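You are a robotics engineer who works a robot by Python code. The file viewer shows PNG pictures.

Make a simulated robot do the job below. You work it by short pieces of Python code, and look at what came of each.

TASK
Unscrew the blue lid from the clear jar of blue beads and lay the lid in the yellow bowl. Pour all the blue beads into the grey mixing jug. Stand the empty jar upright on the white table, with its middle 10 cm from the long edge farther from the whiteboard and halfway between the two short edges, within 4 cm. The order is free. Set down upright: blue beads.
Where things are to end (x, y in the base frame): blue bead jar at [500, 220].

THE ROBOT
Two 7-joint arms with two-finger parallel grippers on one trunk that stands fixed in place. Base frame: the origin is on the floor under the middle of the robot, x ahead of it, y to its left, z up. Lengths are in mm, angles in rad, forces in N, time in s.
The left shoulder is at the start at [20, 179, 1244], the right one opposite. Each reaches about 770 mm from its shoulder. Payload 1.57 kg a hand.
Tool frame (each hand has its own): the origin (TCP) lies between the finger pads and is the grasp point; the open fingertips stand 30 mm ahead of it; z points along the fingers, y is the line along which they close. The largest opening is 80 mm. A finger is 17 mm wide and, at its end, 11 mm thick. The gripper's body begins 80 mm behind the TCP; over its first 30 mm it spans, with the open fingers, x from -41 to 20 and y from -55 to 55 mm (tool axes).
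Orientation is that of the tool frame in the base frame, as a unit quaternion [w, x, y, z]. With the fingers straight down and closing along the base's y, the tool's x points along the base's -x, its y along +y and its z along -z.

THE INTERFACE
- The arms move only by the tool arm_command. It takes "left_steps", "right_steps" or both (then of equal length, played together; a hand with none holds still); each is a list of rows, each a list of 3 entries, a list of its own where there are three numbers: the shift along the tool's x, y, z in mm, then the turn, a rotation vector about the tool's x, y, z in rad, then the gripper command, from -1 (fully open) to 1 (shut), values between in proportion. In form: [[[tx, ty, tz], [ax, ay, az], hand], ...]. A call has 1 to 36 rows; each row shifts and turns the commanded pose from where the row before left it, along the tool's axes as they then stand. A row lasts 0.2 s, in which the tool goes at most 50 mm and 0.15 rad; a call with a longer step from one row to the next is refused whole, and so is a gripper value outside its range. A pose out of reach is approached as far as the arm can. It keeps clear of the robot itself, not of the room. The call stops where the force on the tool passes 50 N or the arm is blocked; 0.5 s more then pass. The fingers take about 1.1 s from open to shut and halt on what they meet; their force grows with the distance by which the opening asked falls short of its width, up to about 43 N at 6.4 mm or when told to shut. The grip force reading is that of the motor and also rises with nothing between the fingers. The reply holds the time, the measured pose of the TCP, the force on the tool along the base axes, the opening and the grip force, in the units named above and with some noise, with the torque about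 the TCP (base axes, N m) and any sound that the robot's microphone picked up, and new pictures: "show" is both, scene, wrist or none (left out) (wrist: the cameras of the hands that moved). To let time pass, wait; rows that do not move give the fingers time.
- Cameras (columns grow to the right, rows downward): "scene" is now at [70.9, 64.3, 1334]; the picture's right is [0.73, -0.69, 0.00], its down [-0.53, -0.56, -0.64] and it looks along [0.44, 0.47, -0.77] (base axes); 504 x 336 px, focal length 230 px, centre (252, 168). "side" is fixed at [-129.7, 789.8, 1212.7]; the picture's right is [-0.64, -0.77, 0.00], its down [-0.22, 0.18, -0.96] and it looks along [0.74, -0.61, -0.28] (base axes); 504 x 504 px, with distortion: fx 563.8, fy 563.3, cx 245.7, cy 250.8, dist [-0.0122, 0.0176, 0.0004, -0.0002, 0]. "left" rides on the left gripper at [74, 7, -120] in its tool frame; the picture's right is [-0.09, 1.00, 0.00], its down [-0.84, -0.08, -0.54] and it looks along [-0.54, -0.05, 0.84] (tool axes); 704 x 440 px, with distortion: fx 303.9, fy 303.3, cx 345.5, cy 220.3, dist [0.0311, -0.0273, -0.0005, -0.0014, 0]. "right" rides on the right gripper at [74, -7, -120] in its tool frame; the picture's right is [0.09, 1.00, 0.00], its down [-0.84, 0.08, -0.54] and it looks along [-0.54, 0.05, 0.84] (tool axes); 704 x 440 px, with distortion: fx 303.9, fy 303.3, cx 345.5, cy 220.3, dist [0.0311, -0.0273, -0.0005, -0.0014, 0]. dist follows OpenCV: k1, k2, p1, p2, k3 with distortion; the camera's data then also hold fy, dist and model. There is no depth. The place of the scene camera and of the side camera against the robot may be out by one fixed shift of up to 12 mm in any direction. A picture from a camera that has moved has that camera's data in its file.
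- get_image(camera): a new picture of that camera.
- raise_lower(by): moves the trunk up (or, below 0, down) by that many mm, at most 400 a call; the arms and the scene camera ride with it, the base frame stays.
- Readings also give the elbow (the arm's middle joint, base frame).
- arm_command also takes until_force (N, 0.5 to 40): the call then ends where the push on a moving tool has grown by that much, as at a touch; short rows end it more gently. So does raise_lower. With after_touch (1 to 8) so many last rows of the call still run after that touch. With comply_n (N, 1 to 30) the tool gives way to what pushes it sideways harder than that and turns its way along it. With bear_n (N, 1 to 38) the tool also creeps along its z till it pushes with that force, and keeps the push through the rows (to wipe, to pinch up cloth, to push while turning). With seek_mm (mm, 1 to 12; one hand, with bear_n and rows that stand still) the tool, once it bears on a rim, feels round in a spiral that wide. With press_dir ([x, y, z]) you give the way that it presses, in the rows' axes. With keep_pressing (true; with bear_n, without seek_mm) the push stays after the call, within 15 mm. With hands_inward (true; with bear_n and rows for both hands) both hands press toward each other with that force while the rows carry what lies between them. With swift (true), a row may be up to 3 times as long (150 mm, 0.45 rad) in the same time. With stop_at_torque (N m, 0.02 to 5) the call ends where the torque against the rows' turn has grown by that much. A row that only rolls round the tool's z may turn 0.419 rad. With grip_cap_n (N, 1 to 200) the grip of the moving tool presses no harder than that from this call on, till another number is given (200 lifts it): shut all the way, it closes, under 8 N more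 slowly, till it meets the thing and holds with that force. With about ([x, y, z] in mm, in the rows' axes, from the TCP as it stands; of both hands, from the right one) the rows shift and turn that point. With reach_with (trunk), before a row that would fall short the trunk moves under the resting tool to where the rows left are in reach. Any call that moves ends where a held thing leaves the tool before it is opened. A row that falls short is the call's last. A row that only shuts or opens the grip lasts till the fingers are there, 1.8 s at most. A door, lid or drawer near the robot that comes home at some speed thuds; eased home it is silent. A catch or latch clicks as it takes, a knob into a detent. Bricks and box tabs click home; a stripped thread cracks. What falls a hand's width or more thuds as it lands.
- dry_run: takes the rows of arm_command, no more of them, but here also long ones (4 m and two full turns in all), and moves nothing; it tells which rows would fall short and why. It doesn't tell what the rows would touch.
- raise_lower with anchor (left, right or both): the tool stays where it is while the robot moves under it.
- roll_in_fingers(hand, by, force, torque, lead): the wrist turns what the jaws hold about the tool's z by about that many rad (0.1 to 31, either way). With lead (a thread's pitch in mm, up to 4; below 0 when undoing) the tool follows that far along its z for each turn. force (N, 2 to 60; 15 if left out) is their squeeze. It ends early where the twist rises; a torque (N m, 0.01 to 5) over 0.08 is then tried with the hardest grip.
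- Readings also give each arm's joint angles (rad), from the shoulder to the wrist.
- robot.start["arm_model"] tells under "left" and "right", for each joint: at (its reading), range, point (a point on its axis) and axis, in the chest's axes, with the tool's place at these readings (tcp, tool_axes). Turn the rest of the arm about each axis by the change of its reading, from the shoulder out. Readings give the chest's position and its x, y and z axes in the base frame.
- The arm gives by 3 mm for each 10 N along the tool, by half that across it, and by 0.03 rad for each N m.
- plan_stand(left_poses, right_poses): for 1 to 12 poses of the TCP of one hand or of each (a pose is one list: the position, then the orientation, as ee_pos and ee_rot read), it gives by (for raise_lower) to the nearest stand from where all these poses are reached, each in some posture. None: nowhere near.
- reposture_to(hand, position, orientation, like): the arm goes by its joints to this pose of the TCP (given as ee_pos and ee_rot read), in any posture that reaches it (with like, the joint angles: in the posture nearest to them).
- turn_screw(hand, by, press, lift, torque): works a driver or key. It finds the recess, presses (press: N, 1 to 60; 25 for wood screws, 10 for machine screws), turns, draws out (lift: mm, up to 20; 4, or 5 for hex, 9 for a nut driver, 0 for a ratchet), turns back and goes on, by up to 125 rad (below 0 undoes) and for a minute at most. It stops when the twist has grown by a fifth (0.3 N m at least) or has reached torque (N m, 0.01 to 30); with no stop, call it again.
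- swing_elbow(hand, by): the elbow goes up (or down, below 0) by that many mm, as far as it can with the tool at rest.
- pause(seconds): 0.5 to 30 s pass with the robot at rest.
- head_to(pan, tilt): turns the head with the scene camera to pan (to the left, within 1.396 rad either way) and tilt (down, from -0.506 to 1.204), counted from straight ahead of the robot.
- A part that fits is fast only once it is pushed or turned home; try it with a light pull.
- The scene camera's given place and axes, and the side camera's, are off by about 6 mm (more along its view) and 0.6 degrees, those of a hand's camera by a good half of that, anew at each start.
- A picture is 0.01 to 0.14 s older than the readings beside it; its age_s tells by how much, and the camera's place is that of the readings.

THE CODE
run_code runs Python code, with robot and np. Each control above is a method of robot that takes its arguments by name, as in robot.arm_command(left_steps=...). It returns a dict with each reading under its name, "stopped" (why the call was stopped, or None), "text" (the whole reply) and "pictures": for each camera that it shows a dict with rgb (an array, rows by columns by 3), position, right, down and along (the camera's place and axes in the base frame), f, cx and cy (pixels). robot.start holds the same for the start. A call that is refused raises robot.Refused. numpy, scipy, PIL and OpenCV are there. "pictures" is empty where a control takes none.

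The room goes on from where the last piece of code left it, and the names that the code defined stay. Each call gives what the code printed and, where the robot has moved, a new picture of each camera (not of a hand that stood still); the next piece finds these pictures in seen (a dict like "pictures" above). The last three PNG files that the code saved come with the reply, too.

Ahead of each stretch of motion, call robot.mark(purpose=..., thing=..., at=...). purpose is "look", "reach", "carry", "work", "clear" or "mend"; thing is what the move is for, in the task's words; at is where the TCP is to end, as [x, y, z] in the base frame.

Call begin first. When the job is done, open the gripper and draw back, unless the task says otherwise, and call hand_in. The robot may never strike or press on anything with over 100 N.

Request:
begin()

```text
The code runs in /workdir/runs/start0.
time_s: 0.0
left_ee_pos: [295.3, 455.0, 1162.2]
left_ee_rot: [0.0, 0.0, 1.0, 0.001]
left_contact_force: [-0.3, 0.6, 1.0]
left_torque: [0.01, 0.03, 0.0]
left_gripper_width: 79.9
left_gripper_force: 0.2
left_joint angles: [0.204, 1.96, -0.14, 1.71, 1.96, -1.593, 0.077]
left_elbow: [25.4, 447.8, 1354.9]
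right_ee_pos: [400.4, 38.1, 1202.4]
right_ee_rot: [0.0, 0.0, 1.0, -0.001]
right_contact_force: [0.0, -0.4, 0.8]
right_torque: [-0.01, 0.01, -0.02]
right_gripper_width: 80.1
right_gripper_force: 0.0
right_joint angles: [1.972, 0.178, -1.548, 1.381, -1.196, 1.733, -1.904]
right_elbow: [288.5, -205.2, 1357.4]
trunk travel left (down, up): [-298.0, 272.0]
chest position: [0.7, 0.3, 1244.4]
chest axes: [[1.0, 0.0, 0.0], [0.0, 1.0, 0.0], [0.0, 0.0, 1.0]]
head pan, tilt: [0.813, 0.873]
at 0 s; pictures: scene, right, left, side
```

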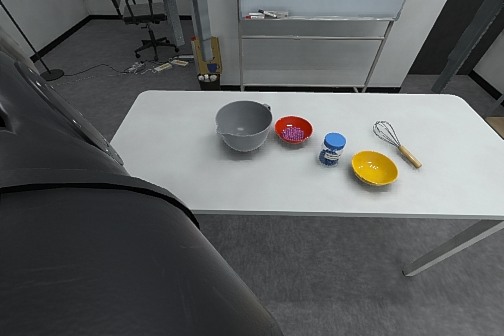

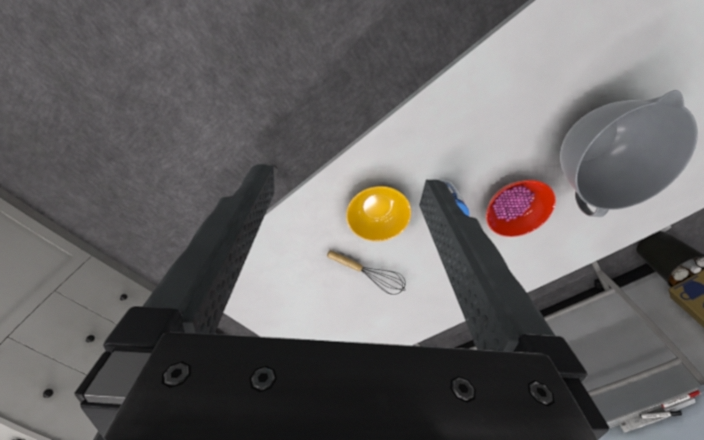

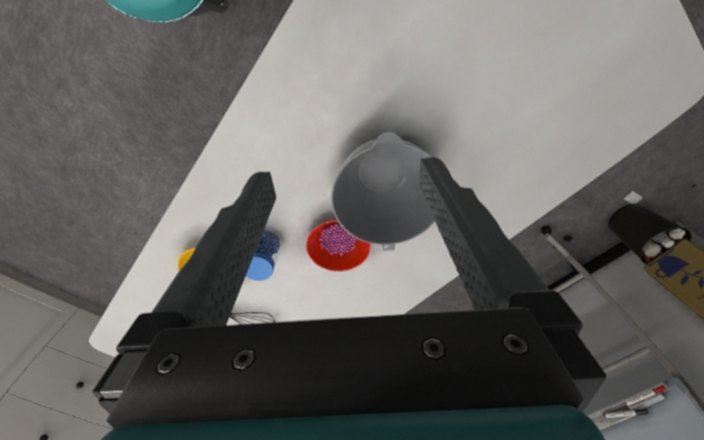

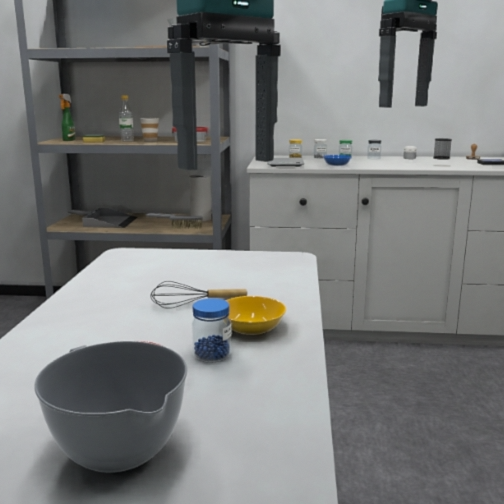

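```python
import pprint
s=robot.start
print(s.keys())
for k,v in s.items():
    if k not in('pictures','text'): print(k, v)
for c,p in s['pictures'].items():
    print(c,{k:v for k,v in p.items() if k!='rgb'})
from PIL import Image
def up(p,name,box=None,k=3):
    im=Image.fromarray(np.asarray(p['rgb']).astype(np.uint8))
    if box: im=im.crop(box)
    im=im.resize((im.width*k,im.height*k),Image.BICUBIC); im.save(name)
up(s['pictures']['scene'],'a.png',(190,80,440,220),5)
up(s['pictures']['side'],'b.png',(0,230,340,504),4)
print([m for m in dir(robot) if not m.startswith('_')])
```

```text
dict_keys(['stopped', 'text', 'time_s', 'left_ee_pos', 'left_ee_rot', 'left_contact_force', 'left_torque', 'left_gripper_width', 'left_gripper_force', 'left_joint angles', 'left_elbow', 'right_ee_pos', 'right_ee_rot', 'right_contact_force', 'right_torque', 'right_gripper_width', 'right_gripper_force', 'right_joint angles', 'right_elbow', 'trunk travel left (down, up)', 'chest position', 'chest axes', 'head pan, tilt', 'pictures', 'arm_model'])
stopped None
time_s 0.0
left_ee_pos [295.3, 455.0, 1162.2]
left_ee_rot [0.0, 0.0, 1.0, 0.001]
left_contact_force [-0.3, 0.6, 1.0]
left_torque [0.01, 0.03, 0.0]
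left_gripper_width 79.9
left_gripper_force 0.2
left_joint angles [0.204, 1.96, -0.14, 1.71, 1.96, -1.593, 0.077]
left_elbow [25.4, 447.8, 1354.9]
right_ee_pos [400.4, 38.1, 1202.4]
right_ee_rot [0.0, 0.0, 1.0, -0.001]
right_contact_force [0.0, -0.4, 0.8]
right_torque [-0.01, 0.01, -0.02]
right_gripper_width 80.1
right_gripper_force 0.0
right_joint angles [1.972, 0.178, -1.548, 1.381, -1.196, 1.733, -1.904]
right_elbow [288.5, -205.2, 1357.4]
trunk travel left (down, up) [-298.0, 272.0]
chest position [0.7, 0.3, 1244.4]
chest axes [[1.0, 0.0, 0.0], [0.0, 1.0, 0.0], [0.0, 0.0, 1.0]]
head pan, tilt [0.813, 0.873]
arm_model {'left': {'at': [0.20473, 1.96053, -0.13875, 1.7099, 1.95913, -1.59418, 0.07662], 'range': [[-1.15192, 2.96706], [-0.40143, 2.56563], [-2.56563, 2.56563], [0.03491, 2.51327], [-2.86234, 2.86234], [-2.00713, 2.00713], [-3.00197, 3.00197]], 'point': [[20.0, 113.2, 0.0], [20.0, 179.2, 0.0], [13.3, 260.0, 32.5], [25.7, 450.1, 110.5], [113.2, 469.7, 123.2], [295.4, 455.7, 127.6], [295.4, 455.8, 72.6]], 'axis': [[0.0, -1.0, 0.0], [0.9791, 0.0, 0.2033], [0.0773, -0.925, -0.372], [0.0508, 0.3762, -0.9251], [-0.9968, 0.0762, -0.0238], [-0.0762, -0.9971, -0.0004], [-0.0004, -0.0004, 1.0]], 'slides': [False, False, False, False, False, False, False], 'tcp': [295.5, 455.8, -82.4], 'tool_axes': [[-1.0, -0.0004, -0.0004], [-0.0004, 1.0, 0.0004], [0.0004, 0.0004, -1.0]]}, 'right': {'at': [1.97309, 0.17855, -1.54828, 1.3809, -1.1959, 1.73276, -1.90381], 'range': [[-1.15192, 2.96706], [-0.40143, 2.56563], [-2.56563, 2.56563], [0.03491, 2.51327], [-2.86234, 2.86234], [-2.00713, 2.00713], [-3.00197, 3.00197]], 'point': [[20.0, -113.2, 0.0], [20.0, -179.2, 0.0], [99.1, -194.7, 33.7], [288.1, -203.1, 114.7], [340.2, -133.0, 138.8], [399.2, 37.4, 168.3], [399.2, 37.4, 113.3]],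 'axis': [[0.0, -1.0, 0.0], [0.3915, 0.0, -0.9202], [0.9056, -0.1775, 0.3853], [-0.3951, -0.0221, 0.9184], [0.3227, 0.9327, 0.1613], [-0.945, 0.3269, 0.0001], [0.0, 0.0001, -1.0]], 'slides': [False, False, False, False, False, False, False], 'tcp': [399.2, 37.5, -41.7], 'tool_axes': [[-1.0, 0.0, 0.0], [0.0, 1.0, 0.0001], [0.0, 0.0001, -1.0]]}}
scene {'position': array([  70.9,   64.3, 1334. ]), 'right': array([ 0.7261, -0.6876,  0.    ]), 'down': array([-0.5264, -0.5559, -0.6433]), 'along': array([ 0.4423,  0.4671, -0.7656]), 'f': 230.3, 'cx': 252.0, 'cy': 168.0, 'age_s': 0.04}
right {'position': array([ 324.8,   29.5, 1324. ]), 'right': array([-9.220e-02,  9.958e-01, -9.000e-04]), 'down': array([0.8364, 0.0779, 0.5425]), 'along': array([ 0.5403,  0.0493, -0.8401]), 'f': 303.9, 'cx': 345.5, 'cy': 220.3, 'fy': 303.3, 'dist': array([ 0.0311, -0.0273, -0.0005, -0.0014,  0.    ]), 'model': 'radial', 'age_s': 0.028}
left {'position': array([ 220.8,  462.8, 1284.3]), 'right': array([ 9.090e-02,  9.959e-01, -4.000e-04]), 'down': array([ 0.8355, -0.0761,  0.5442]), 'along': array([ 0.5419, -0.0498, -0.839 ]), 'f': 303.9, 'cx': 345.5, 'cy': 220.3, 'fy': 303.3, 'dist': array([ 0.0311, -0.0273, -0.0005, -0.0014,  0.    ]), 'model': 'radial', 'age_s': 0.046}
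side {'position': array([-129.7,  789.8, 1212.7]), 'right': array([-0.6381, -0.77  ,  0.    ]), 'down': array([-0.2159,  0.1789, -0.9599]), 'along': array([ 0.7391, -0.6125, -0.2804]), 'f': 563.8, 'cx': 245.7, 'cy': 250.8, 'fy': 563.3, 'dist': array([-0.0122,  0.0176,  0.0004, -0.0002,  0.    ]), 'model': 'radial', 'age_s': 0.071}
['Refused', 'start']
at 0 s; pictures: a.png, b.png
```

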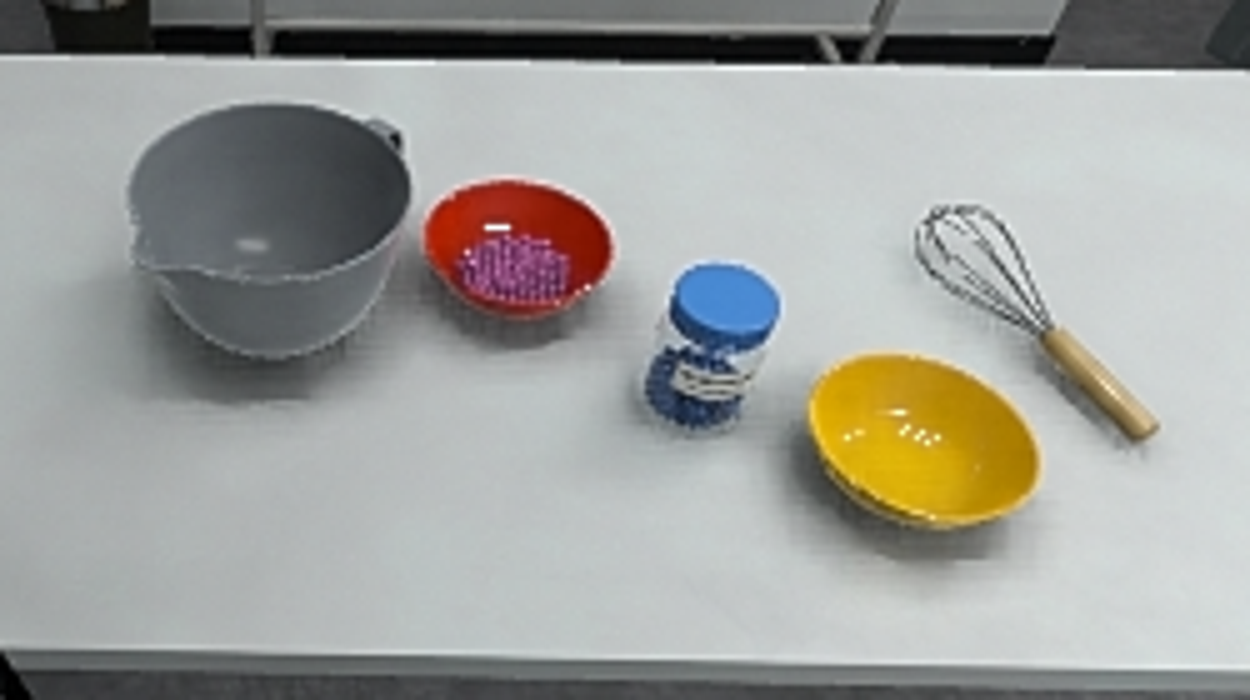

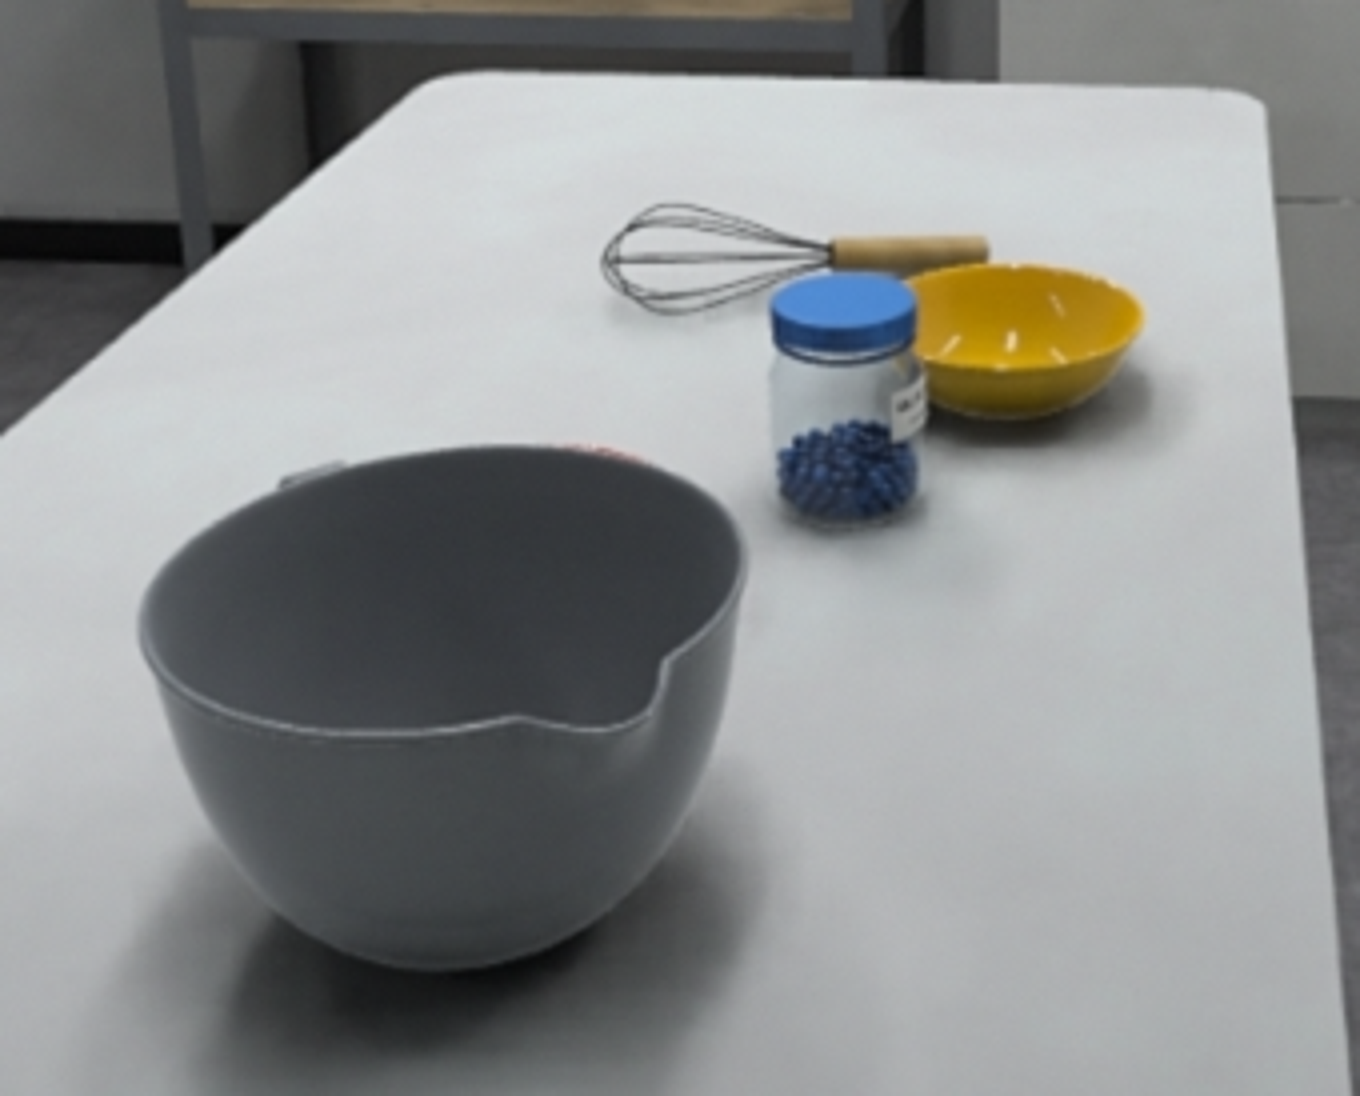

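```python
import cv2
from scipy.spatial.transform import Rotation as Rot
from scipy.optimize import least_squares
np.set_printoptions(precision=3,suppress=True)
P0=s['pictures']
def K(p): return np.array([[p['f'],0,p['cx']],[0,p.get('fy',p['f']),p['cy']],[0,0,1.]])
def D(p): return np.array(p.get('dist',np.zeros(5)),float)
def RC(p): return np.array([p['right'],p['down'],p['along']],float)
def ray(p,uv):
    n=cv2.undistortPoints(np.array([[uv]],float),K(p),D(p))[0,0]
    d=RC(p).T@np.array([n[0],n[1],1]); return np.array(p['position'],float),d/np.linalg.norm(d)
def proj(p,X):
    X=np.atleast_2d(np.array(X,float)); c=(X-p['position'])@RC(p).T
    uv,_=cv2.projectPoints(c,np.zeros(3),np.zeros(3),K(p),D(p)); return uv[:,0,:]
def onz(p,uv,z):
    o,d=ray(p,uv); return o+d*(z-o[2])/d[2]
def tri(*obs):
    A=np.zeros((3,3));b=np.zeros(3);rs=[]
    for p,uv in obs:
        o,d=ray(p,uv);M=np.eye(3)-np.outer(d,d);A+=M;b+=M@o;rs.append((o,M))
    X=np.linalg.solve(A,b); return X,[round(float(np.linalg.norm(M@(X-o))),1) for o,M in rs]
sc=lambda x,y:(190+x/5-.5,80+y/5-.5)
sd=lambda x,y:(x/4-.5,230+y/4-.5)
print('lid',tri((P0['scene'],sc(728,297)),(P0['side'],sd(843,298))))
print('lid3',tri((P0['scene'],sc(728,297)),(P0['side'],sd(843,298)),(P0['left'],(259,268))))
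print('yellow',tri((P0['scene'],sc(925,436)),(P0['side'],sd(1008,316)),(P0['right'],(379,213))))
print('whisk end',tri((P0['scene'],sc(1146,430)),(P0['side'],sd(988,248)),(P0['right'],(329,253))))
print('jug',tri((P0['scene'],sc(270,190)),(P0['side'],sd(443,590)),(P0['right'],(636,155))))
print('spout',tri((P0['scene'],sc(135,262)),(P0['side'],sd(628,727)),(P0['right'],(681,91)),(P0['left'],(389,133))))
up(P0['right'],'a.png',(300,60,704,310),3)
up(P0['left'],'b.png',(160,100,480,340),4)
up(P0['scene'],'c.png',None,3)
```

```text
lid (array([602.866, 263.714, 857.752]), [3.1, 3.1])
lid3 (array([597.038, 264.913, 857.341]), [7.3, 0.7, 7.3])
yellow (array([643.872, 132.319, 800.969]), [7.4, 1.8, 8.1])
whisk end (array([773.63 ,  39.404, 778.323]), [9.5, 2.6, 8.4])
jug (array([462.155, 515.995, 863.801]), [8.4, 2.2, 10.3])
spout (array([355.015, 514.602, 869.509]), [7.9, 2.3, 4.6, 4.9])
at 0 s; pictures: a.png, b.png, c.png
```

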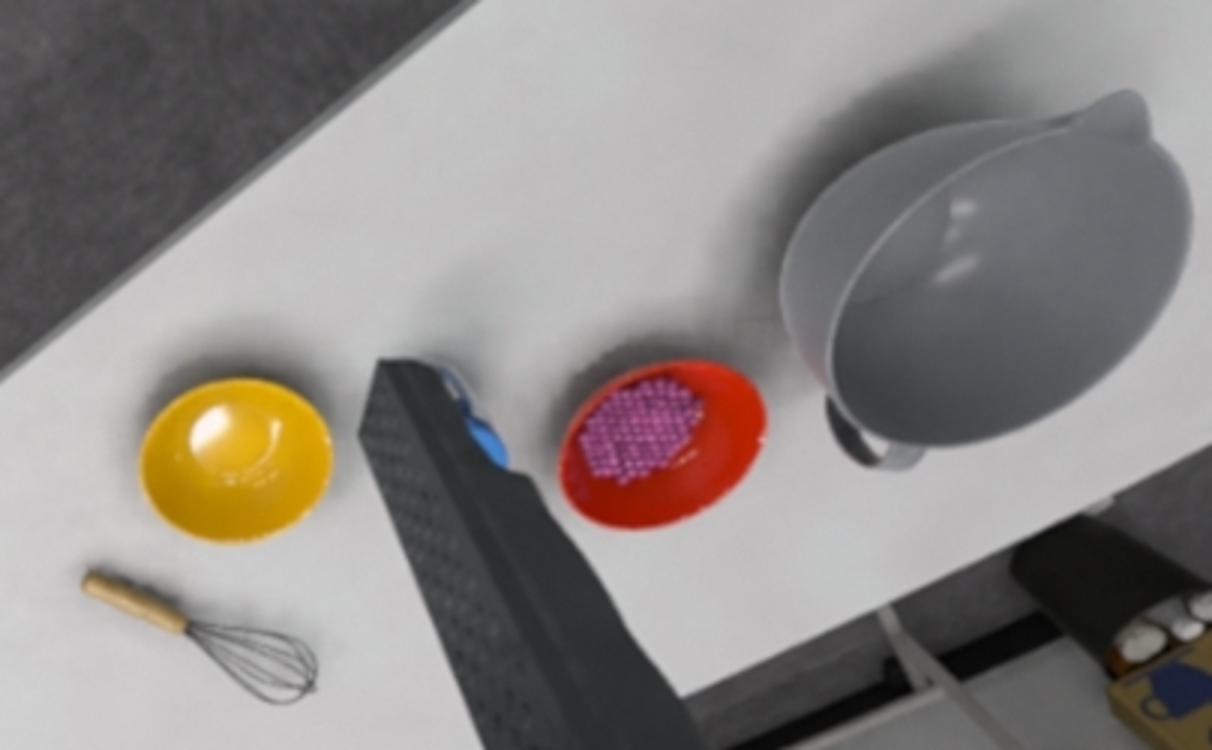

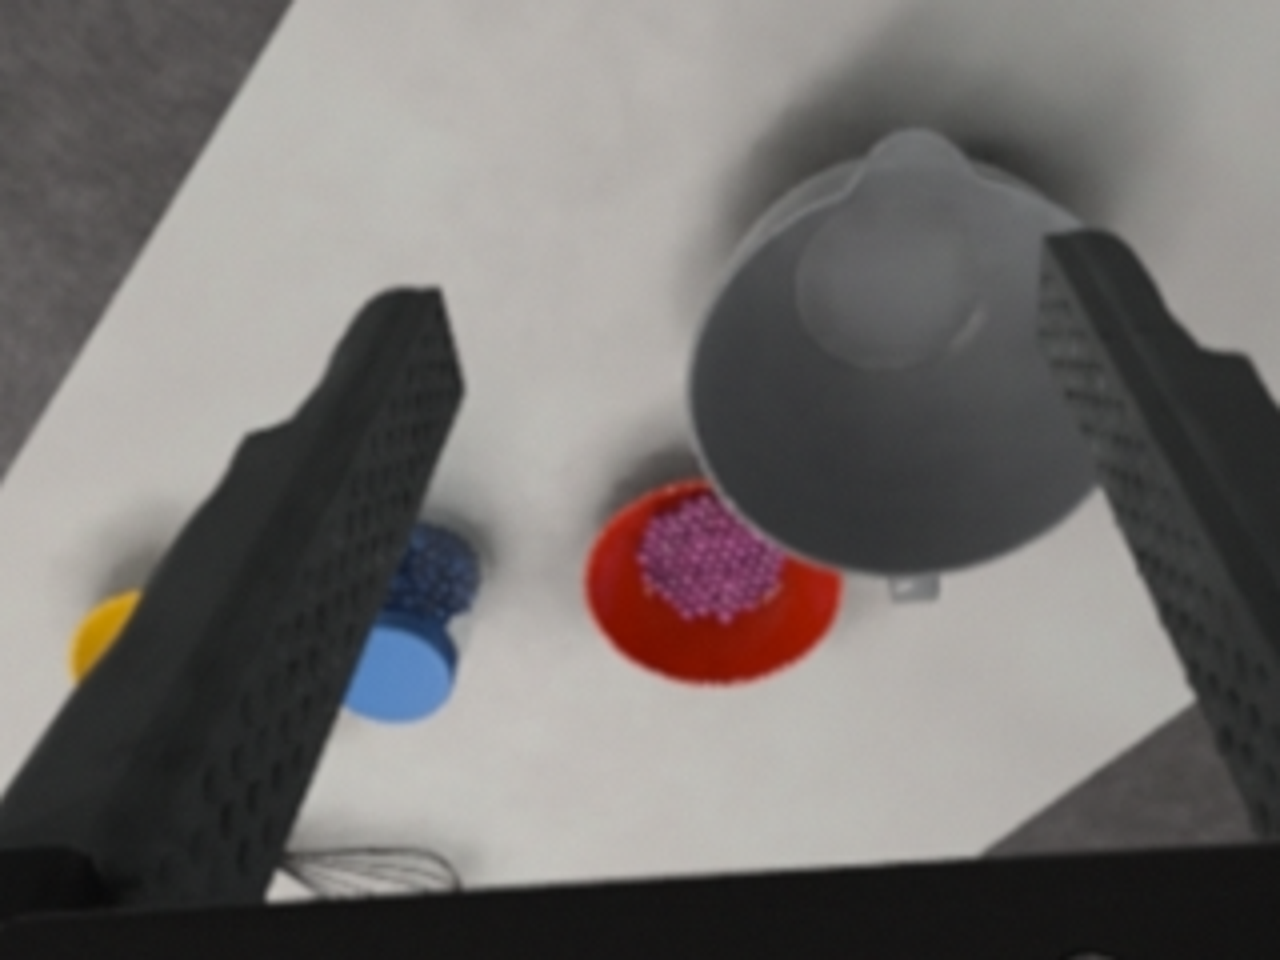

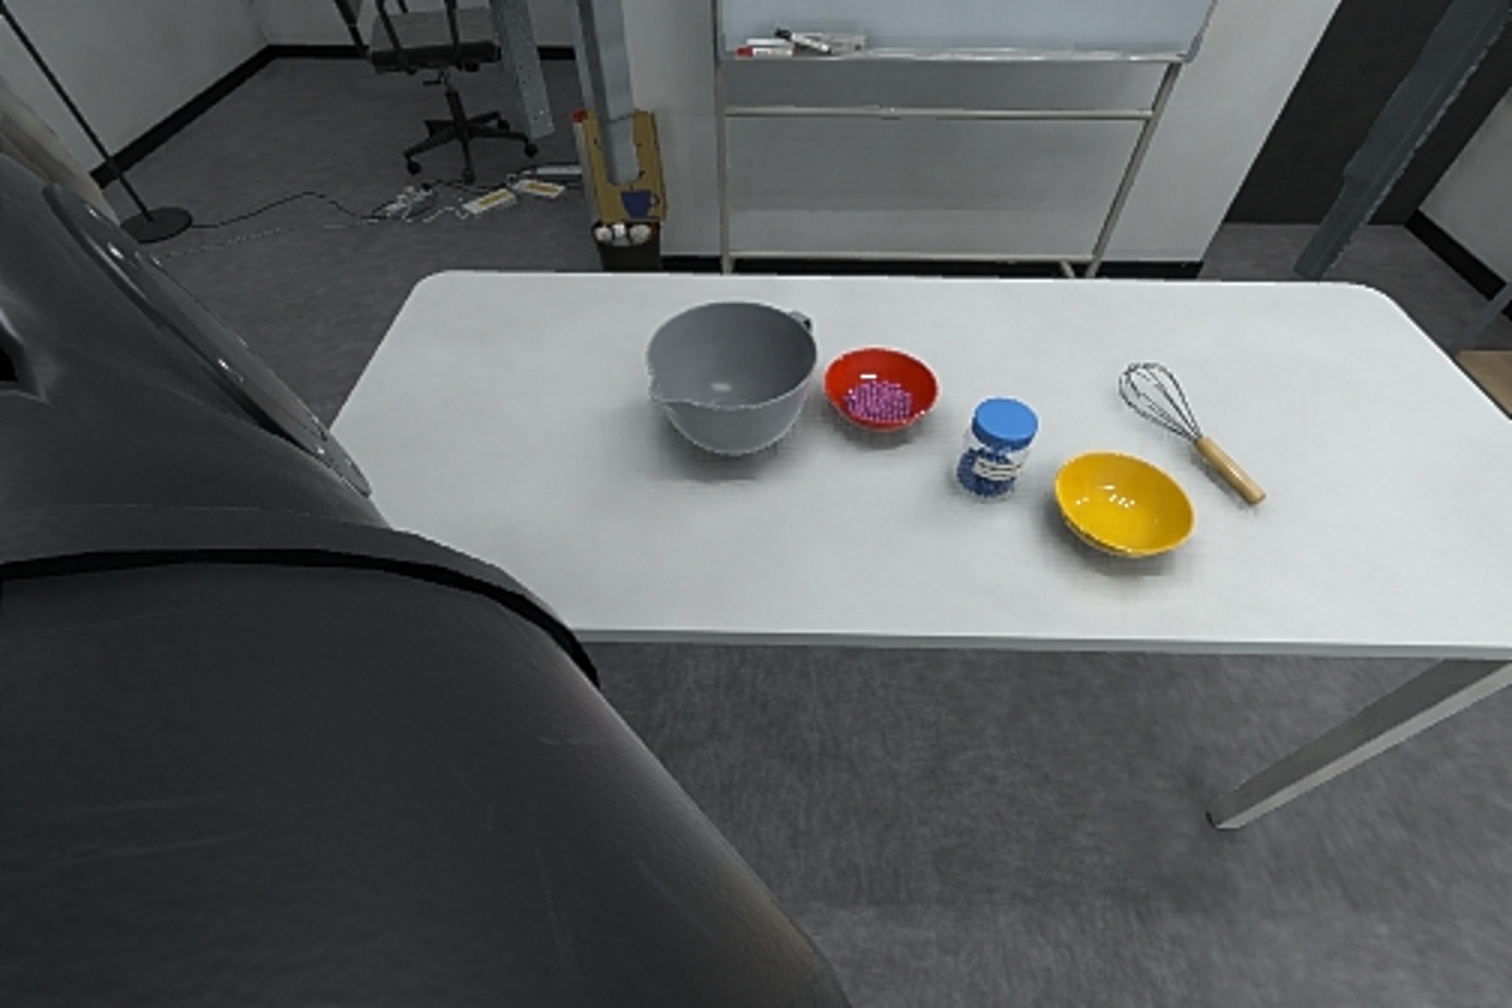

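```python
rt=lambda x,y:(300+x/3-.5,60+y/3-.5)
lf=lambda x,y:(160+x/4-.5,100+y/4-.5)
s3=lambda x,y:(x/3-.5,y/3-.5)
idn=lambda x,y:(x,y)
OBS=[]
def add(cam,obj,f,pts): OBS.append((cam,obj,np.array([f(*q) for q in pts],float)))
add('scene','yel',sc,[(808,410),(830,372),(885,353),(950,365),(1010,405),(1040,460),(1020,503),(950,524),(880,502),(828,460)])
add('scene','red',sc,[(424,240),(450,195),(510,180),(575,197),(613,245),(590,293),(525,308),(455,287)])
add('scene','jug',sc,[(129,200),(160,140),(220,108),(280,101),(350,117),(400,160),(411,195),(390,240),(330,272),(260,281)])
add('scene','lid',sc,[(676,293),(695,268),(725,263),(760,274),(780,300),(765,325),(735,332),(698,321)])
add('side','yel',sd,[(1143,315),(1110,280),(1010,264),(930,272),(940,364),(1010,368),(1100,352)])
add('side','jug',sd,[(141,625),(180,545),(280,487),(400,455),(520,446),(640,462),(720,505),(746,560),(720,622),(180,690),(280,728),(380,737),(470,728)])
add('side','lid',sd,[(771,300),(800,279),(845,272),(890,277),(917,297),(890,318),(845,324),(800,319)])
add('right','yel',rt,[(140,465),(170,403),(245,378),(305,399),(333,455),(305,515),(235,542),(168,520)])
add('right','red',rt,[(559,470),(590,400),(690,360),(745,375),(767,425),(730,490),(635,529),(580,512)])
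add('right','jug',rt,[(830,360),(850,285),(920,205),(1000,150),(1180,170),(1192,220),(1165,310),(1080,400),(950,446),(860,425)])
add('left','red',lf,[(586,580),(620,512),(690,480),(843,590),(810,652),(720,685),(625,652)])
add('left','jug',lf,[(689,385),(715,300),(780,230),(1040,215),(1090,490),(1010,550),(900,575),(790,550),(715,480)])
add('left','lid',lf,[(455,675),(440,710),(395,722),(350,710),(385,626),(430,640)])
# table edges
add('scene','near',s3,[(600,630),(1000,637),(1500,647)])
add('scene','far',s3,[(500,270),(900,277),(1300,283)])
add('scene','endL',s3,[(400,312),(340,412)])
add('scene','endR',s3,[(1410,315),(1500,405)])
add('side','near',sd,[(1273,170),(1300,520),(1345,1030)])
add('side','far',sd,[(380,115),(200,265),(20,420)])
add('side','endR',sd,[(520,70),(850,79),(1180,88)])
add('right','near',rt,[(480,3),(240,195),(10,378)])
add('right','far',rt,[(700,692),(950,574),(1200,452)])
add('left','near',lf,[(297,3),(150,245),(5,482)])
add('left','far',lf,[(990,852),(1190,702)])
CAM={k:dict(v) for k,v in P0.items()}
def adj(p,d):
    q=dict(p); R=Rot.from_rotvec(d[3:6]).as_matrix()
    q['position']=np.array(p['position'])+d[:3]
    for k in('right','down','along'): q[k]=R@np.array(p[k])
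    return q
def rays(p,uv):
    n=cv2.undistortPoints(uv.reshape(-1,1,2).astype(float),K(p),D(p))[:,0]
    d=np.c_[n,np.ones(len(n))]@RC(p); return d/np.linalg.norm(d,axis=1)[:,None]
th=np.linspace(0,2*np.pi,361)
def circ(c): return np.c_[c[0]+c[3]*np.cos(th),c[1]+c[3]*np.sin(th),np.full_like(th,c[2])]
def sdist(poly,uv):
    out=[]
    a=poly[:-1];b=poly[1:];e=b-a;L=np.linalg.norm(e,axis=1)
    for q in uv:
        t=np.clip(((q-a)*e).sum(1)/L**2,0,1); dd=np.linalg.norm(a+e*t[:,None]-q,axis=1);i=dd.argmin()
        out.append((e[i,0]*(q-a[i])[1]-e[i,1]*(q-a[i])[0])/L[i])
    return np.array(out)
cams=['scene','side','right','left'];objs=['yel','red','jug','lid']
x0=np.r_[np.zeros(24),[644,132,800,65],[590,420,800,65],[462,516,870,95],[600,264,857,30],[750,0.81,400,1000,-700,900]]
def unpack(x):
    C={c:adj(CAM[c],x[6*i:6*i+6]) for i,c in enumerate(cams)}
    O={o:x[24+4*i:28+4*i] for i,o in enumerate(objs)}
    return C,O,x[40:46]
def res(x,verbose=False):
    C,O,T=unpack(x);r=[]
    n=np.array([np.cos(T[1]),np.sin(T[1]),0]);u=np.array([n[1],-n[0],0]);Z=np.array([0,0,T[0]])
    for cam,o,uv in OBS:
        p=C[cam]
        if o in O: e=sdist(proj(p,circ(O[o])),uv)
        else:
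            a,dv={'near':(n*T[2],u),'far':(n*T[3],u),'endL':(u*T[4],n),'endR':(u*T[5],n)}[o]
            m=np.cross(a+Z-p['position'],dv);m/=np.linalg.norm(m);e=rays(p,uv)@m*p['f']
        if verbose: print(cam,o,np.round(e,1))
        r.append(e/0.6)
    for i,c in enumerate(cams):
        k=1 if i<2 else .55
        r.append(x[6*i:6*i+3]/(7 if i<2 else 2.5)); r.append(x[6*i+3:6*i+6]/(0.007*k))
    return np.concatenate(r)
sol=least_squares(res,x0,x_scale=np.r_[np.tile([1,1,1,.001,.001,.001],4),np.ones(16),1,.001,1,1,1,1],loss='soft_l1')
res(sol.x,True);C,O,T=unpack(sol.x);print(sol.x[:24].reshape(4,6));print(O,T)
n=np.array([np.cos(T[1]),np.sin(T[1])]);u=np.array([n[1],-n[0]])
print('goal',n*(T[2]+100)+u*(T[4]+T[5])/2)
```

```text
scene yel [ 0.3 -0.2  0.3  0.2 -0.1 -0.1 -0.4  0.4  0.1  0.1]
scene red [-0.2  0.3  0.4  0.3 -0.1  0.2  0.1  0. ]
scene jug [ 0.1 -0.3  0.2  0.3 -0.  -0.6 -0.1  0.4  0.  -0. ]
scene lid [-0.2 -0.5 -0.1  0.2  0.2 -0.4 -0.2 -0.1]
side yel [-0.6  0.3 -0.   0.2  0.6 -0.1 -0.8]
side jug [-0.1  0.8  0.5  0.1 -0.1  0.1  0.   0.4  0.8  0.2  0.1  0.3 -0.2]
side lid [ 0.  -0.3 -0.2 -0.2  0.1 -0.  -0.3 -0.4]
right yel [ 0.2  0.4  0.1 -0.1 -0.3 -0.1 -0.  -0.1]
right red [-0.2  0.9 -0.2 -0.1  0.  -0.1 -0.1 -0.4]
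right jug [ 0.1  0.5 -0.8 -0.1  0.1 -0.1  0.2  0.7 -0.3 -0. ]
left red [ 0.  -0.1  0.2 -0.1  0.2  0.5 -0.3]
left jug [ 0.2 -0.1 -0.5 -3.1 -0.6 -0.4 -0.3 -0.1 -0.3]
left lid [ 0.3  0.  -0.1  0.4  0.2  0.4]
scene near [ 0.4 -0.1 -0.2]
scene far [-0.2  0.4  0.6]
scene endL [ 0.1 -0.1]
scene endR [-0.   0.4]
side near [ 0.4 -0.3 -0. ]
side far [ 0.1 -0.1  0.6]
side endR [ 0.  -0.1 -0.3]
right near [-0.1 -0.3 -0.5]
right far [-0.4  0.2 -0.1]
left near [0.3 0.3 0.2]
left far [-1.3  0. ]
[[ -1.905  -7.404  -8.333  -0.007   0.008  -0.005]
 [  2.827  -3.172 -12.689   0.002   0.001  -0.002]
 [ -0.192   0.157  -0.534  -0.005  -0.001   0.001]
 [  0.092   0.916   3.276   0.001  -0.001   0.   ]]
{'yel': array([651.023, 125.91 , 784.22 ,  66.866]), 'red': array([612.088, 413.434, 781.47 ,  67.617]), 'jug': array([465.238, 511.307, 855.85 ,  91.164]), 'lid': array([607.864, 255.026, 838.723,  31.234])} [ 743.925    0.783  411.974 1018.307 -520.072  905.056]
goal [498.639 224.789]
at 0 s; pictures: none, as the robot has not moved
```

```python
AM=s['arm_model']
def q2R(q): return Rot.from_quat([q[1],q[2],q[3],q[0]]).as_matrix()
def R2q(R):
    q=Rot.from_matrix(R).as_quat(); return [float(q[3]),float(q[0]),float(q[1]),float(q[2])]
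def rv(v): return Rot.from_rotvec(np.array(v,float)).as_matrix()
def fk(h,q,cz):
    m=AM[h];R=np.eye(3);t=np.array([0,0,cz],float);pts=[]
    for i in range(7):
        p=np.array(m['point'][i]);a=np.array(m['axis'][i]);a=a/np.linalg.norm(a)
        pts.append(R@p+t);Ri=rv(a*(q[i]-m['at'][i]));t=t+R@(p-Ri@p);R=R@Ri
    return R@np.array(m['tcp'])+t,R@np.array(m['tool_axes']).T,np.array(pts)
def ik(h,p,R,cz,q0,w=3):
    rg=np.array(AM[h]['range']);q0=np.clip(q0,rg[:,0]+1e-3,rg[:,1]-1e-3)
    def f(q):
        a,B,_=fk(h,q,cz);return np.r_[a-p,300*Rot.from_matrix(B@R.T).as_rotvec(),w*(q-q0)]
    r=least_squares(f,q0,bounds=(rg[:,0],rg[:,1]));return r.x,np.linalg.norm(r.fun[:6])
rad=np.radians
def ori(head,pitch,roll):
    # tool z at heading/pitch-down; roll 0 = camera on top; roll about tool z
    h,p=rad(head),rad(pitch)
    z=np.array([np.cos(h)*np.cos(p),np.sin(h)*np.cos(p),-np.sin(p)]);x=np.array([np.cos(h)*np.sin(p),np.sin(h)*np.sin(p),np.cos(p)])
    return np.c_[x,np.cross(z,x),z]@rv([0,0,rad(roll)])
def rows_of(start,poses,g):
    p,R=start;out=[];gs=g if hasattr(g,'__len__') else [g]*len(poses)
    for (p2,R2),gg in zip(poses,gs):
        out.append([(R.T@(p2-p)).tolist(),Rot.from_matrix(R.T@R2).as_rotvec().tolist(),float(gg)]);p,R=p2,R2
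    return out
def pose(r,h): return np.array(r[h+'_ee_pos'],float),q2R(r[h+'_ee_rot'])
def mx(rows): return max(np.linalg.norm(r[0]) for r in rows),max(np.linalg.norm(r[1]) for r in rows),len(rows)
for e in (0.035,0.2,0.4,0.6,0.8):
    q=np.array(AM['right']['at']);q[3]=e;_,_,pt=fk('right',q,0);print(e,np.linalg.norm(pt[5]-pt[1]))
print(ori(0,90,-180))
pL,RL=pose(s,'left')
N=26
path=[(pL+(np.array([510,238,1062])-pL)*t,ori(10*t,90-75*t,-180+180*t)) for t in np.linspace(0,1,N+1)[1:]]
rows=rows_of((pL,RL),path,-1);print(mx(rows))
q=np.array(s['left_joint angles'])
for p,R in path:
    q,e=ik('left',p,R,1244.4,q);pt=fk('left',q,1244.4)[2];print(q,round(e,1),pt[3].round(),pt[5].round())
d=robot.dry_run(left_steps=rows);print(d)
for tilt in (35,40,45,50,55):
    R=ori(26,90-tilt,0);p=np.array([648,124,775])-R[:,2]*23
    print(tilt,robot.plan_stand(right_poses=[list(p)+R2q(R)])['text'])
print(robot.plan_stand(left_poses=[[608,255,785]+R2q(ori(10,15,0))])['text'])
```

```text
0.035 560.9207040350951
0.2 562.8724614954798
0.4 560.1137206691051
0.6 551.7674855448204
0.8 537.9175654032965
[[-1.  0.  0.]
 [ 0.  1.  0.]
 [-0.  0. -1.]]
(np.float64(12.357179955382426), np.float64(0.12929589559792212), 26)
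[ 0.24   1.934 -0.146  1.756  1.931 -1.559  0.007] 0.0 [  24.  453. 1348.] [ 293.  447. 1368.]
[ 0.275  1.908 -0.158  1.799  1.899 -1.521 -0.064] 0.0 [  22.  456. 1341.] [ 291.  438. 1363.]
[ 0.308  1.884 -0.175  1.843  1.864 -1.48  -0.136] 0.0 [  21.  458. 1334.] [ 288.  429. 1358.]
[ 0.339  1.863 -0.195  1.885  1.827 -1.437 -0.208] 0.0 [  20.  460. 1328.] [ 286.  420. 1353.]
[ 0.365  1.845 -0.216  1.928  1.788 -1.39  -0.28 ] 0.0 [  20.  461. 1323.] [ 284.  412. 1346.]
[ 0.386  1.83  -0.238  1.969  1.745 -1.34  -0.349] 0.0 [  20.  462. 1318.] [ 282.  402. 1340.]
[ 0.4    1.817 -0.256  2.01   1.697 -1.289 -0.417] 0.0 [  20.  463. 1314.] [ 281.  393. 1332.]
[ 0.405  1.803 -0.27   2.049  1.642 -1.239 -0.48 ] 0.0 [  22.  464. 1310.] [ 279.  384. 1325.]
[ 0.402  1.787 -0.278  2.087  1.578 -1.193 -0.539] 0.0 [  24.  465. 1306.] [ 278.  374. 1316.]
[ 0.39   1.767 -0.278  2.123  1.506 -1.153 -0.594] 0.0 [  26.  466. 1300.] [ 277.  365. 1308.]
[ 0.371  1.741 -0.27   2.157  1.422 -1.123 -0.645] 0.0 [  30.  468. 1293.] [ 276.  355. 1298.]
[ 0.345  1.703 -0.254  2.188  1.328 -1.11  -0.697] 0.0 [  35.  469. 1283.] [ 275.  345. 1289.]
[ 0.324  1.646 -0.234  2.216  1.223 -1.119 -0.757] 0.0 [  41.  470. 1268.] [ 275.  335. 1279.]
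[ 0.327  1.568 -0.232  2.241  1.113 -1.151 -0.831] 0.0 [  48.  470. 1246.] [ 275.  325. 1268.]
[ 0.348  1.494 -0.257  2.263  1.003 -1.179 -0.914] 0.0 [  56.  469. 1226.] [ 276.  315. 1257.]
[ 0.373  1.429 -0.296  2.28   0.895 -1.197 -0.998] 0.0 [  63.  466. 1208.] [ 277.  305. 1246.]
[ 0.395  1.372 -0.343  2.292  0.787 -1.207 -1.082] 0.0 [  70.  463. 1193.] [ 278.  295. 1234.]
[ 0.416  1.32  -0.393  2.299  0.678 -1.212 -1.167] 0.0 [  77.  459. 1179.] [ 280.  285. 1222.]
[ 0.435  1.27  -0.447  2.301  0.568 -1.213 -1.252] 0.0 [  84.  454. 1166.] [ 282.  275. 1210.]
[ 0.453  1.223 -0.503  2.297  0.458 -1.212 -1.337] 0.0 [  91.  448. 1155.] [ 285.  264. 1197.]
[ 0.471  1.178 -0.561  2.287  0.347 -1.209 -1.421] 0.0 [  98.  442. 1143.] [ 288.  254. 1184.]
[ 0.488  1.133 -0.619  2.271  0.238 -1.203 -1.505] 0.0 [ 105.  436. 1133.] [ 291.  244. 1171.]
[ 0.505  1.09  -0.678  2.249  0.129 -1.197 -1.587] 0.0 [ 112.  429. 1124.] [ 295.  233. 1158.]
[ 0.523  1.048 -0.736  2.22   0.021 -1.189 -1.667] 0.0 [ 119.  422. 1115.] [ 300.  223. 1144.]
[ 0.541  1.006 -0.793  2.185 -0.084 -1.181 -1.744] 0.0 [ 126.  414. 1106.] [ 305.  213. 1130.]
[ 0.56   0.964 -0.849  2.144 -0.188 -1.173 -1.819] 0.0 [ 133.  406. 1099.] [ 310.  203. 1116.]
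{'stopped': None, 'text': 'every row is in reach', 'every row is in reach': '', 'pictures': {}}
35 by: None
40 by: None
45 by: None
50 by: -200.0
55 by: -200.0
by: -200.0
at 0 s; pictures: scene, side
```

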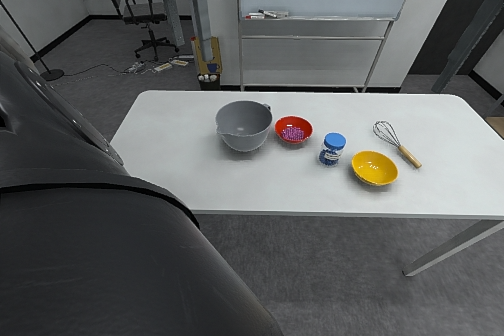

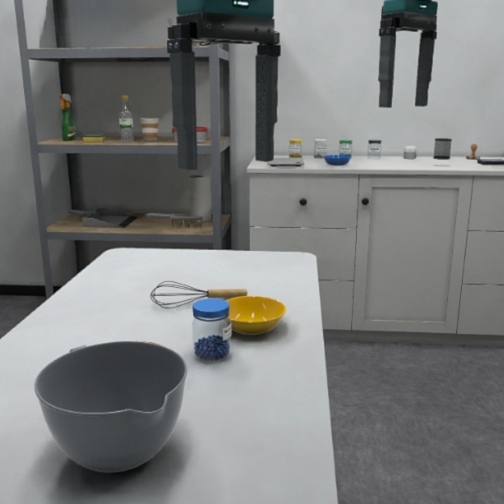

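```python
pR,RR=pose(s,'right')
for dz in (200,250,290):
  for tilt in (35,40,43,45,48):
    R=ori(26,90-tilt,0);p=np.array([648,124,775+dz])-R[:,2]*23
    w=p-210*R[:,2]
    R2=ori(26,90-tilt,180)
    print(dz,tilt,round(np.linalg.norm(w-[20,-179,1244])),robot.plan_stand(right_poses=[list(p)+R2q(R)])['text'],'|',robot.dry_run(right_steps=rows_of((pR,RR),[(p,R2)],-1))['text'][:300])
up(seen['side'],'a.png',(175,285,255,375),12)
up(seen['side'],'b.png',(140,0,460,190),4)
```

```text
200 35 569 by: None | right hand would fall short: row 1 (row 1: joint 7 at its end (1 is at the shoulder); short by 8.0 mm and 0.017 rad; the last pose is in reach with the trunk moved by -50.0 mm; with reach_with the robot looks for a place from which the rows are in reach)
200 40 555 by: None | every row is in reach
200 43 547 by: None | every row is in reach
200 45 543 by: -100.0 | every row is in reach
200 48 536 by: -100.0 | every row is in reach
250 35 564 by: None | every row is in reach
250 40 549 by: None | every row is in reach
250 43 541 by: None | every row is in reach
250 45 535 by: -100.0 | every row is in reach
250 48 528 by: 0.0 | every row is in reach
290 35 564 by: None | every row is in reach
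290 40 548 by: None | every row is in reach
290 43 538 by: None | every row is in reach
290 45 533 by: 0.0 | every row is in reach
290 48 525 by: 0.0 | every row is in reach
at 0 s; pictures: scene, side, a.png, b.png
```

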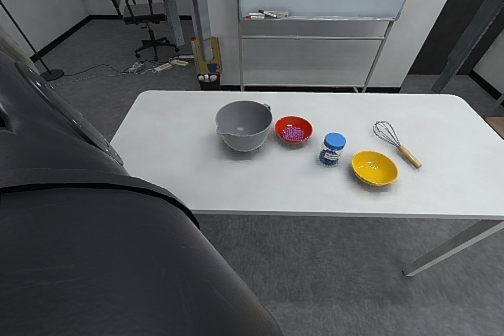

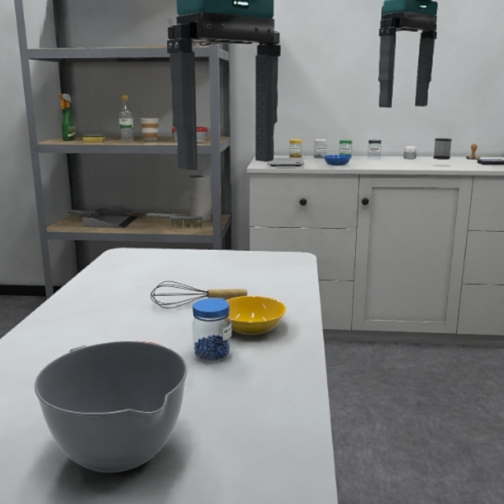

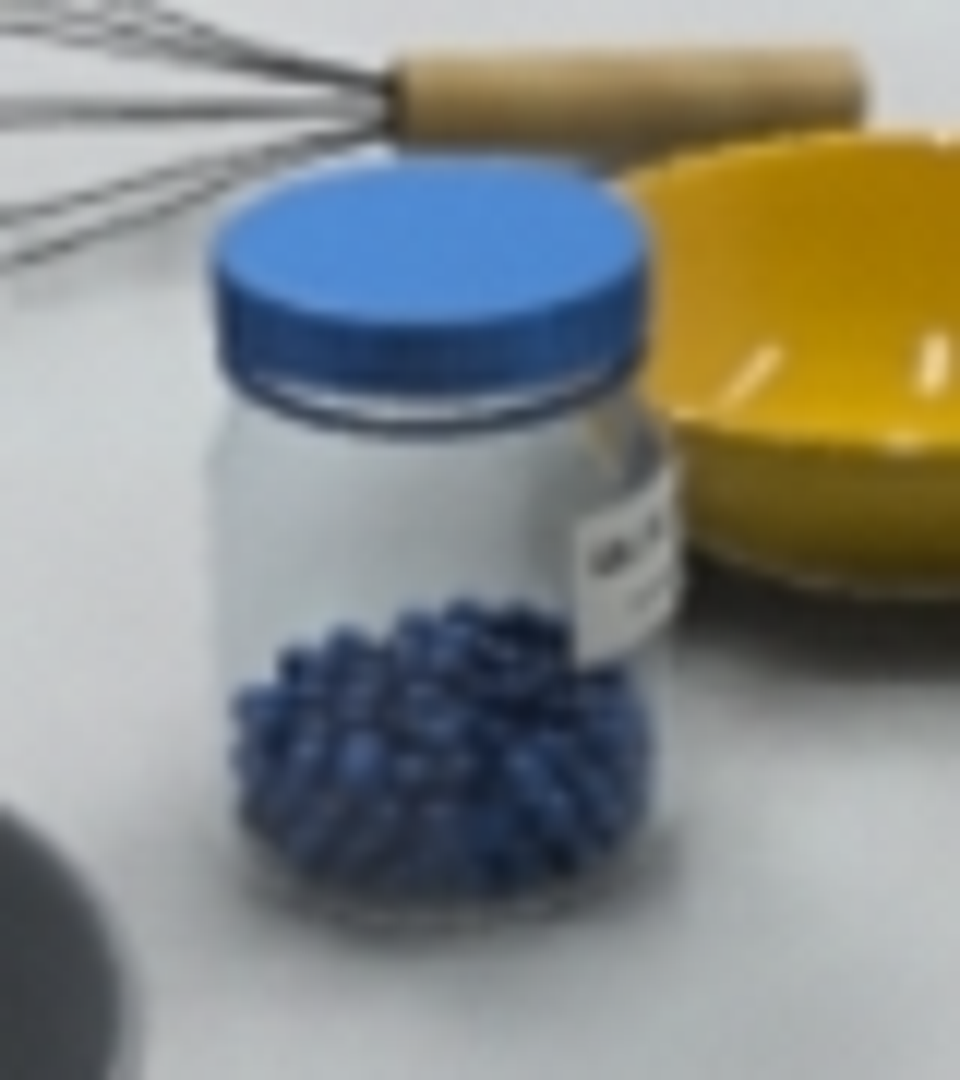

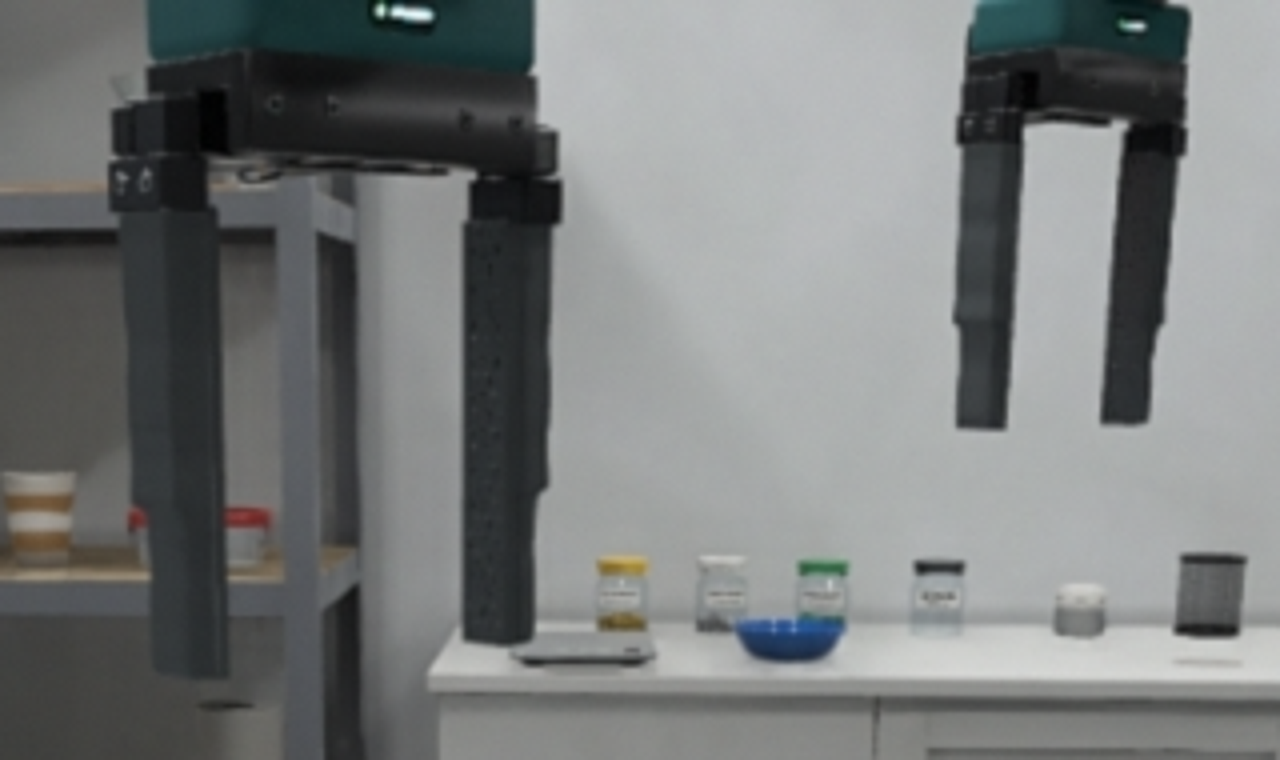

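```python
def sample(fs,v=35,w=0.14,ramp=2,N=None):
    # fs: list of path functions t->(p,R); common eased timing
    ts=np.linspace(0,1,201);cost=np.zeros(200)
    for f in fs:
        Q=[f(t) for t in ts]
        c=[max(np.linalg.norm(b[0]-a[0])/v,Rot.from_matrix(a[1].T@b[1]).magnitude()/w) for a,b in zip(Q[:-1],Q[1:])]
        cost=np.maximum(cost,c)
    S=np.r_[0,np.cumsum(cost+1e-9)]
    n=1
    while True:
        sp=np.array([min(1,(i+1)/(ramp+1),(n-i)/(ramp+1)) for i in range(n)])
        if sp.sum()>=S[-1] and (N is None or n>=N): break
        n+=1
    tt=np.interp(np.cumsum(sp)/sp.sum()*S[-1],S,ts)
    return [[f(t) for t in tt] for f in fs]
def bez(pts,t):
    pts=[np.array(p,float) for p in pts]
    while len(pts)>1: pts=[a*(1-t)+b*t for a,b in zip(pts[:-1],pts[1:])]
    return pts[0]
def slerp(A,B,t): return A@rv(Rot.from_matrix(A.T@B).as_rotvec()*t)
def ss(t,a=0,b=1):
    x=np.clip((t-a)/(b-a),0,1);return x*x*(3-2*x)
last=s
def rep(r):
    global last; last=r; print(r['text'])
RG=ori(10,15,0);G=np.array([608,255,783.]);PRE=G-100*RG[:,2]+[0,0,6]
f=lambda t:(pL+(PRE+[0,0,230]-pL)*t,ori(10*t,90-75*t,-180+180*t))
rows=rows_of((pL,RL),sample([f],w=0.145)[0],-1);print(mx(rows))
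d=robot.dry_run(left_steps=rows);print(d['text'])
if 'every row' in d['text']:
    robot.mark(purpose='reach',thing='clear jar of blue beads',at=PRE.round().tolist())
    rep(robot.arm_command(left_steps=rows))
    print(fk('left',last['left_joint angles'],last['chest position'][2])[2])
```

```text
(np.float64(14.484691404401108), np.float64(0.14288654180356292), 25)
every row is in reach
time_s: 5.5
left_ee_pos: [512.8, 238.7, 1045.0]
left_ee_rot: [-0.053, 0.789, 0.07, 0.608]
left_contact_force: [-0.3, -0.7, 0.2]
left_torque: [0.04, -0.01, 0.01]
left_gripper_width: 79.9
left_gripper_force: 0.1
left_joint angles: [0.527, 0.942, -0.855, 2.1, -0.244, -1.136, -1.791]
left_elbow: [128.9, 403.1, 1091.0]
right_ee_pos: [400.2, 38.1, 1202.4]
right_ee_rot: [0.0, 0.0, 1.0, -0.001]
right_contact_force: [0.4, -0.6, -0.1]
right_torque: [0.0, -0.01, 0.02]
right_gripper_width: 80.1
right_gripper_force: 0.0
right_joint angles: [1.972, 0.178, -1.548, 1.381, -1.196, 1.733, -1.904]
right_elbow: [288.5, -205.2, 1357.4]
left joints allow a turn about the tool's z of: [2.094, -3.491]
trunk travel left (down, up): [-298.0, 272.0]
chest position: [0.6, 0.4, 1244.4]
chest axes: [[1.0, 0.0, 0.0001], [0.0, 1.0, 0.0], [-0.0001, 0.0, 1.0]]
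head pan, tilt: [0.813, 0.873]
[[  20.     113.2   1244.4  ]
 [  20.     179.2   1244.4  ]
 [  45.882  249.839 1200.015]
 [ 130.909  402.19  1090.766]
 [ 202.658  347.493 1082.888]
 [ 313.235  202.794 1098.611]
 [ 365.628  212.108 1084.708]]
at 6 s; pictures: scene, left, side
```

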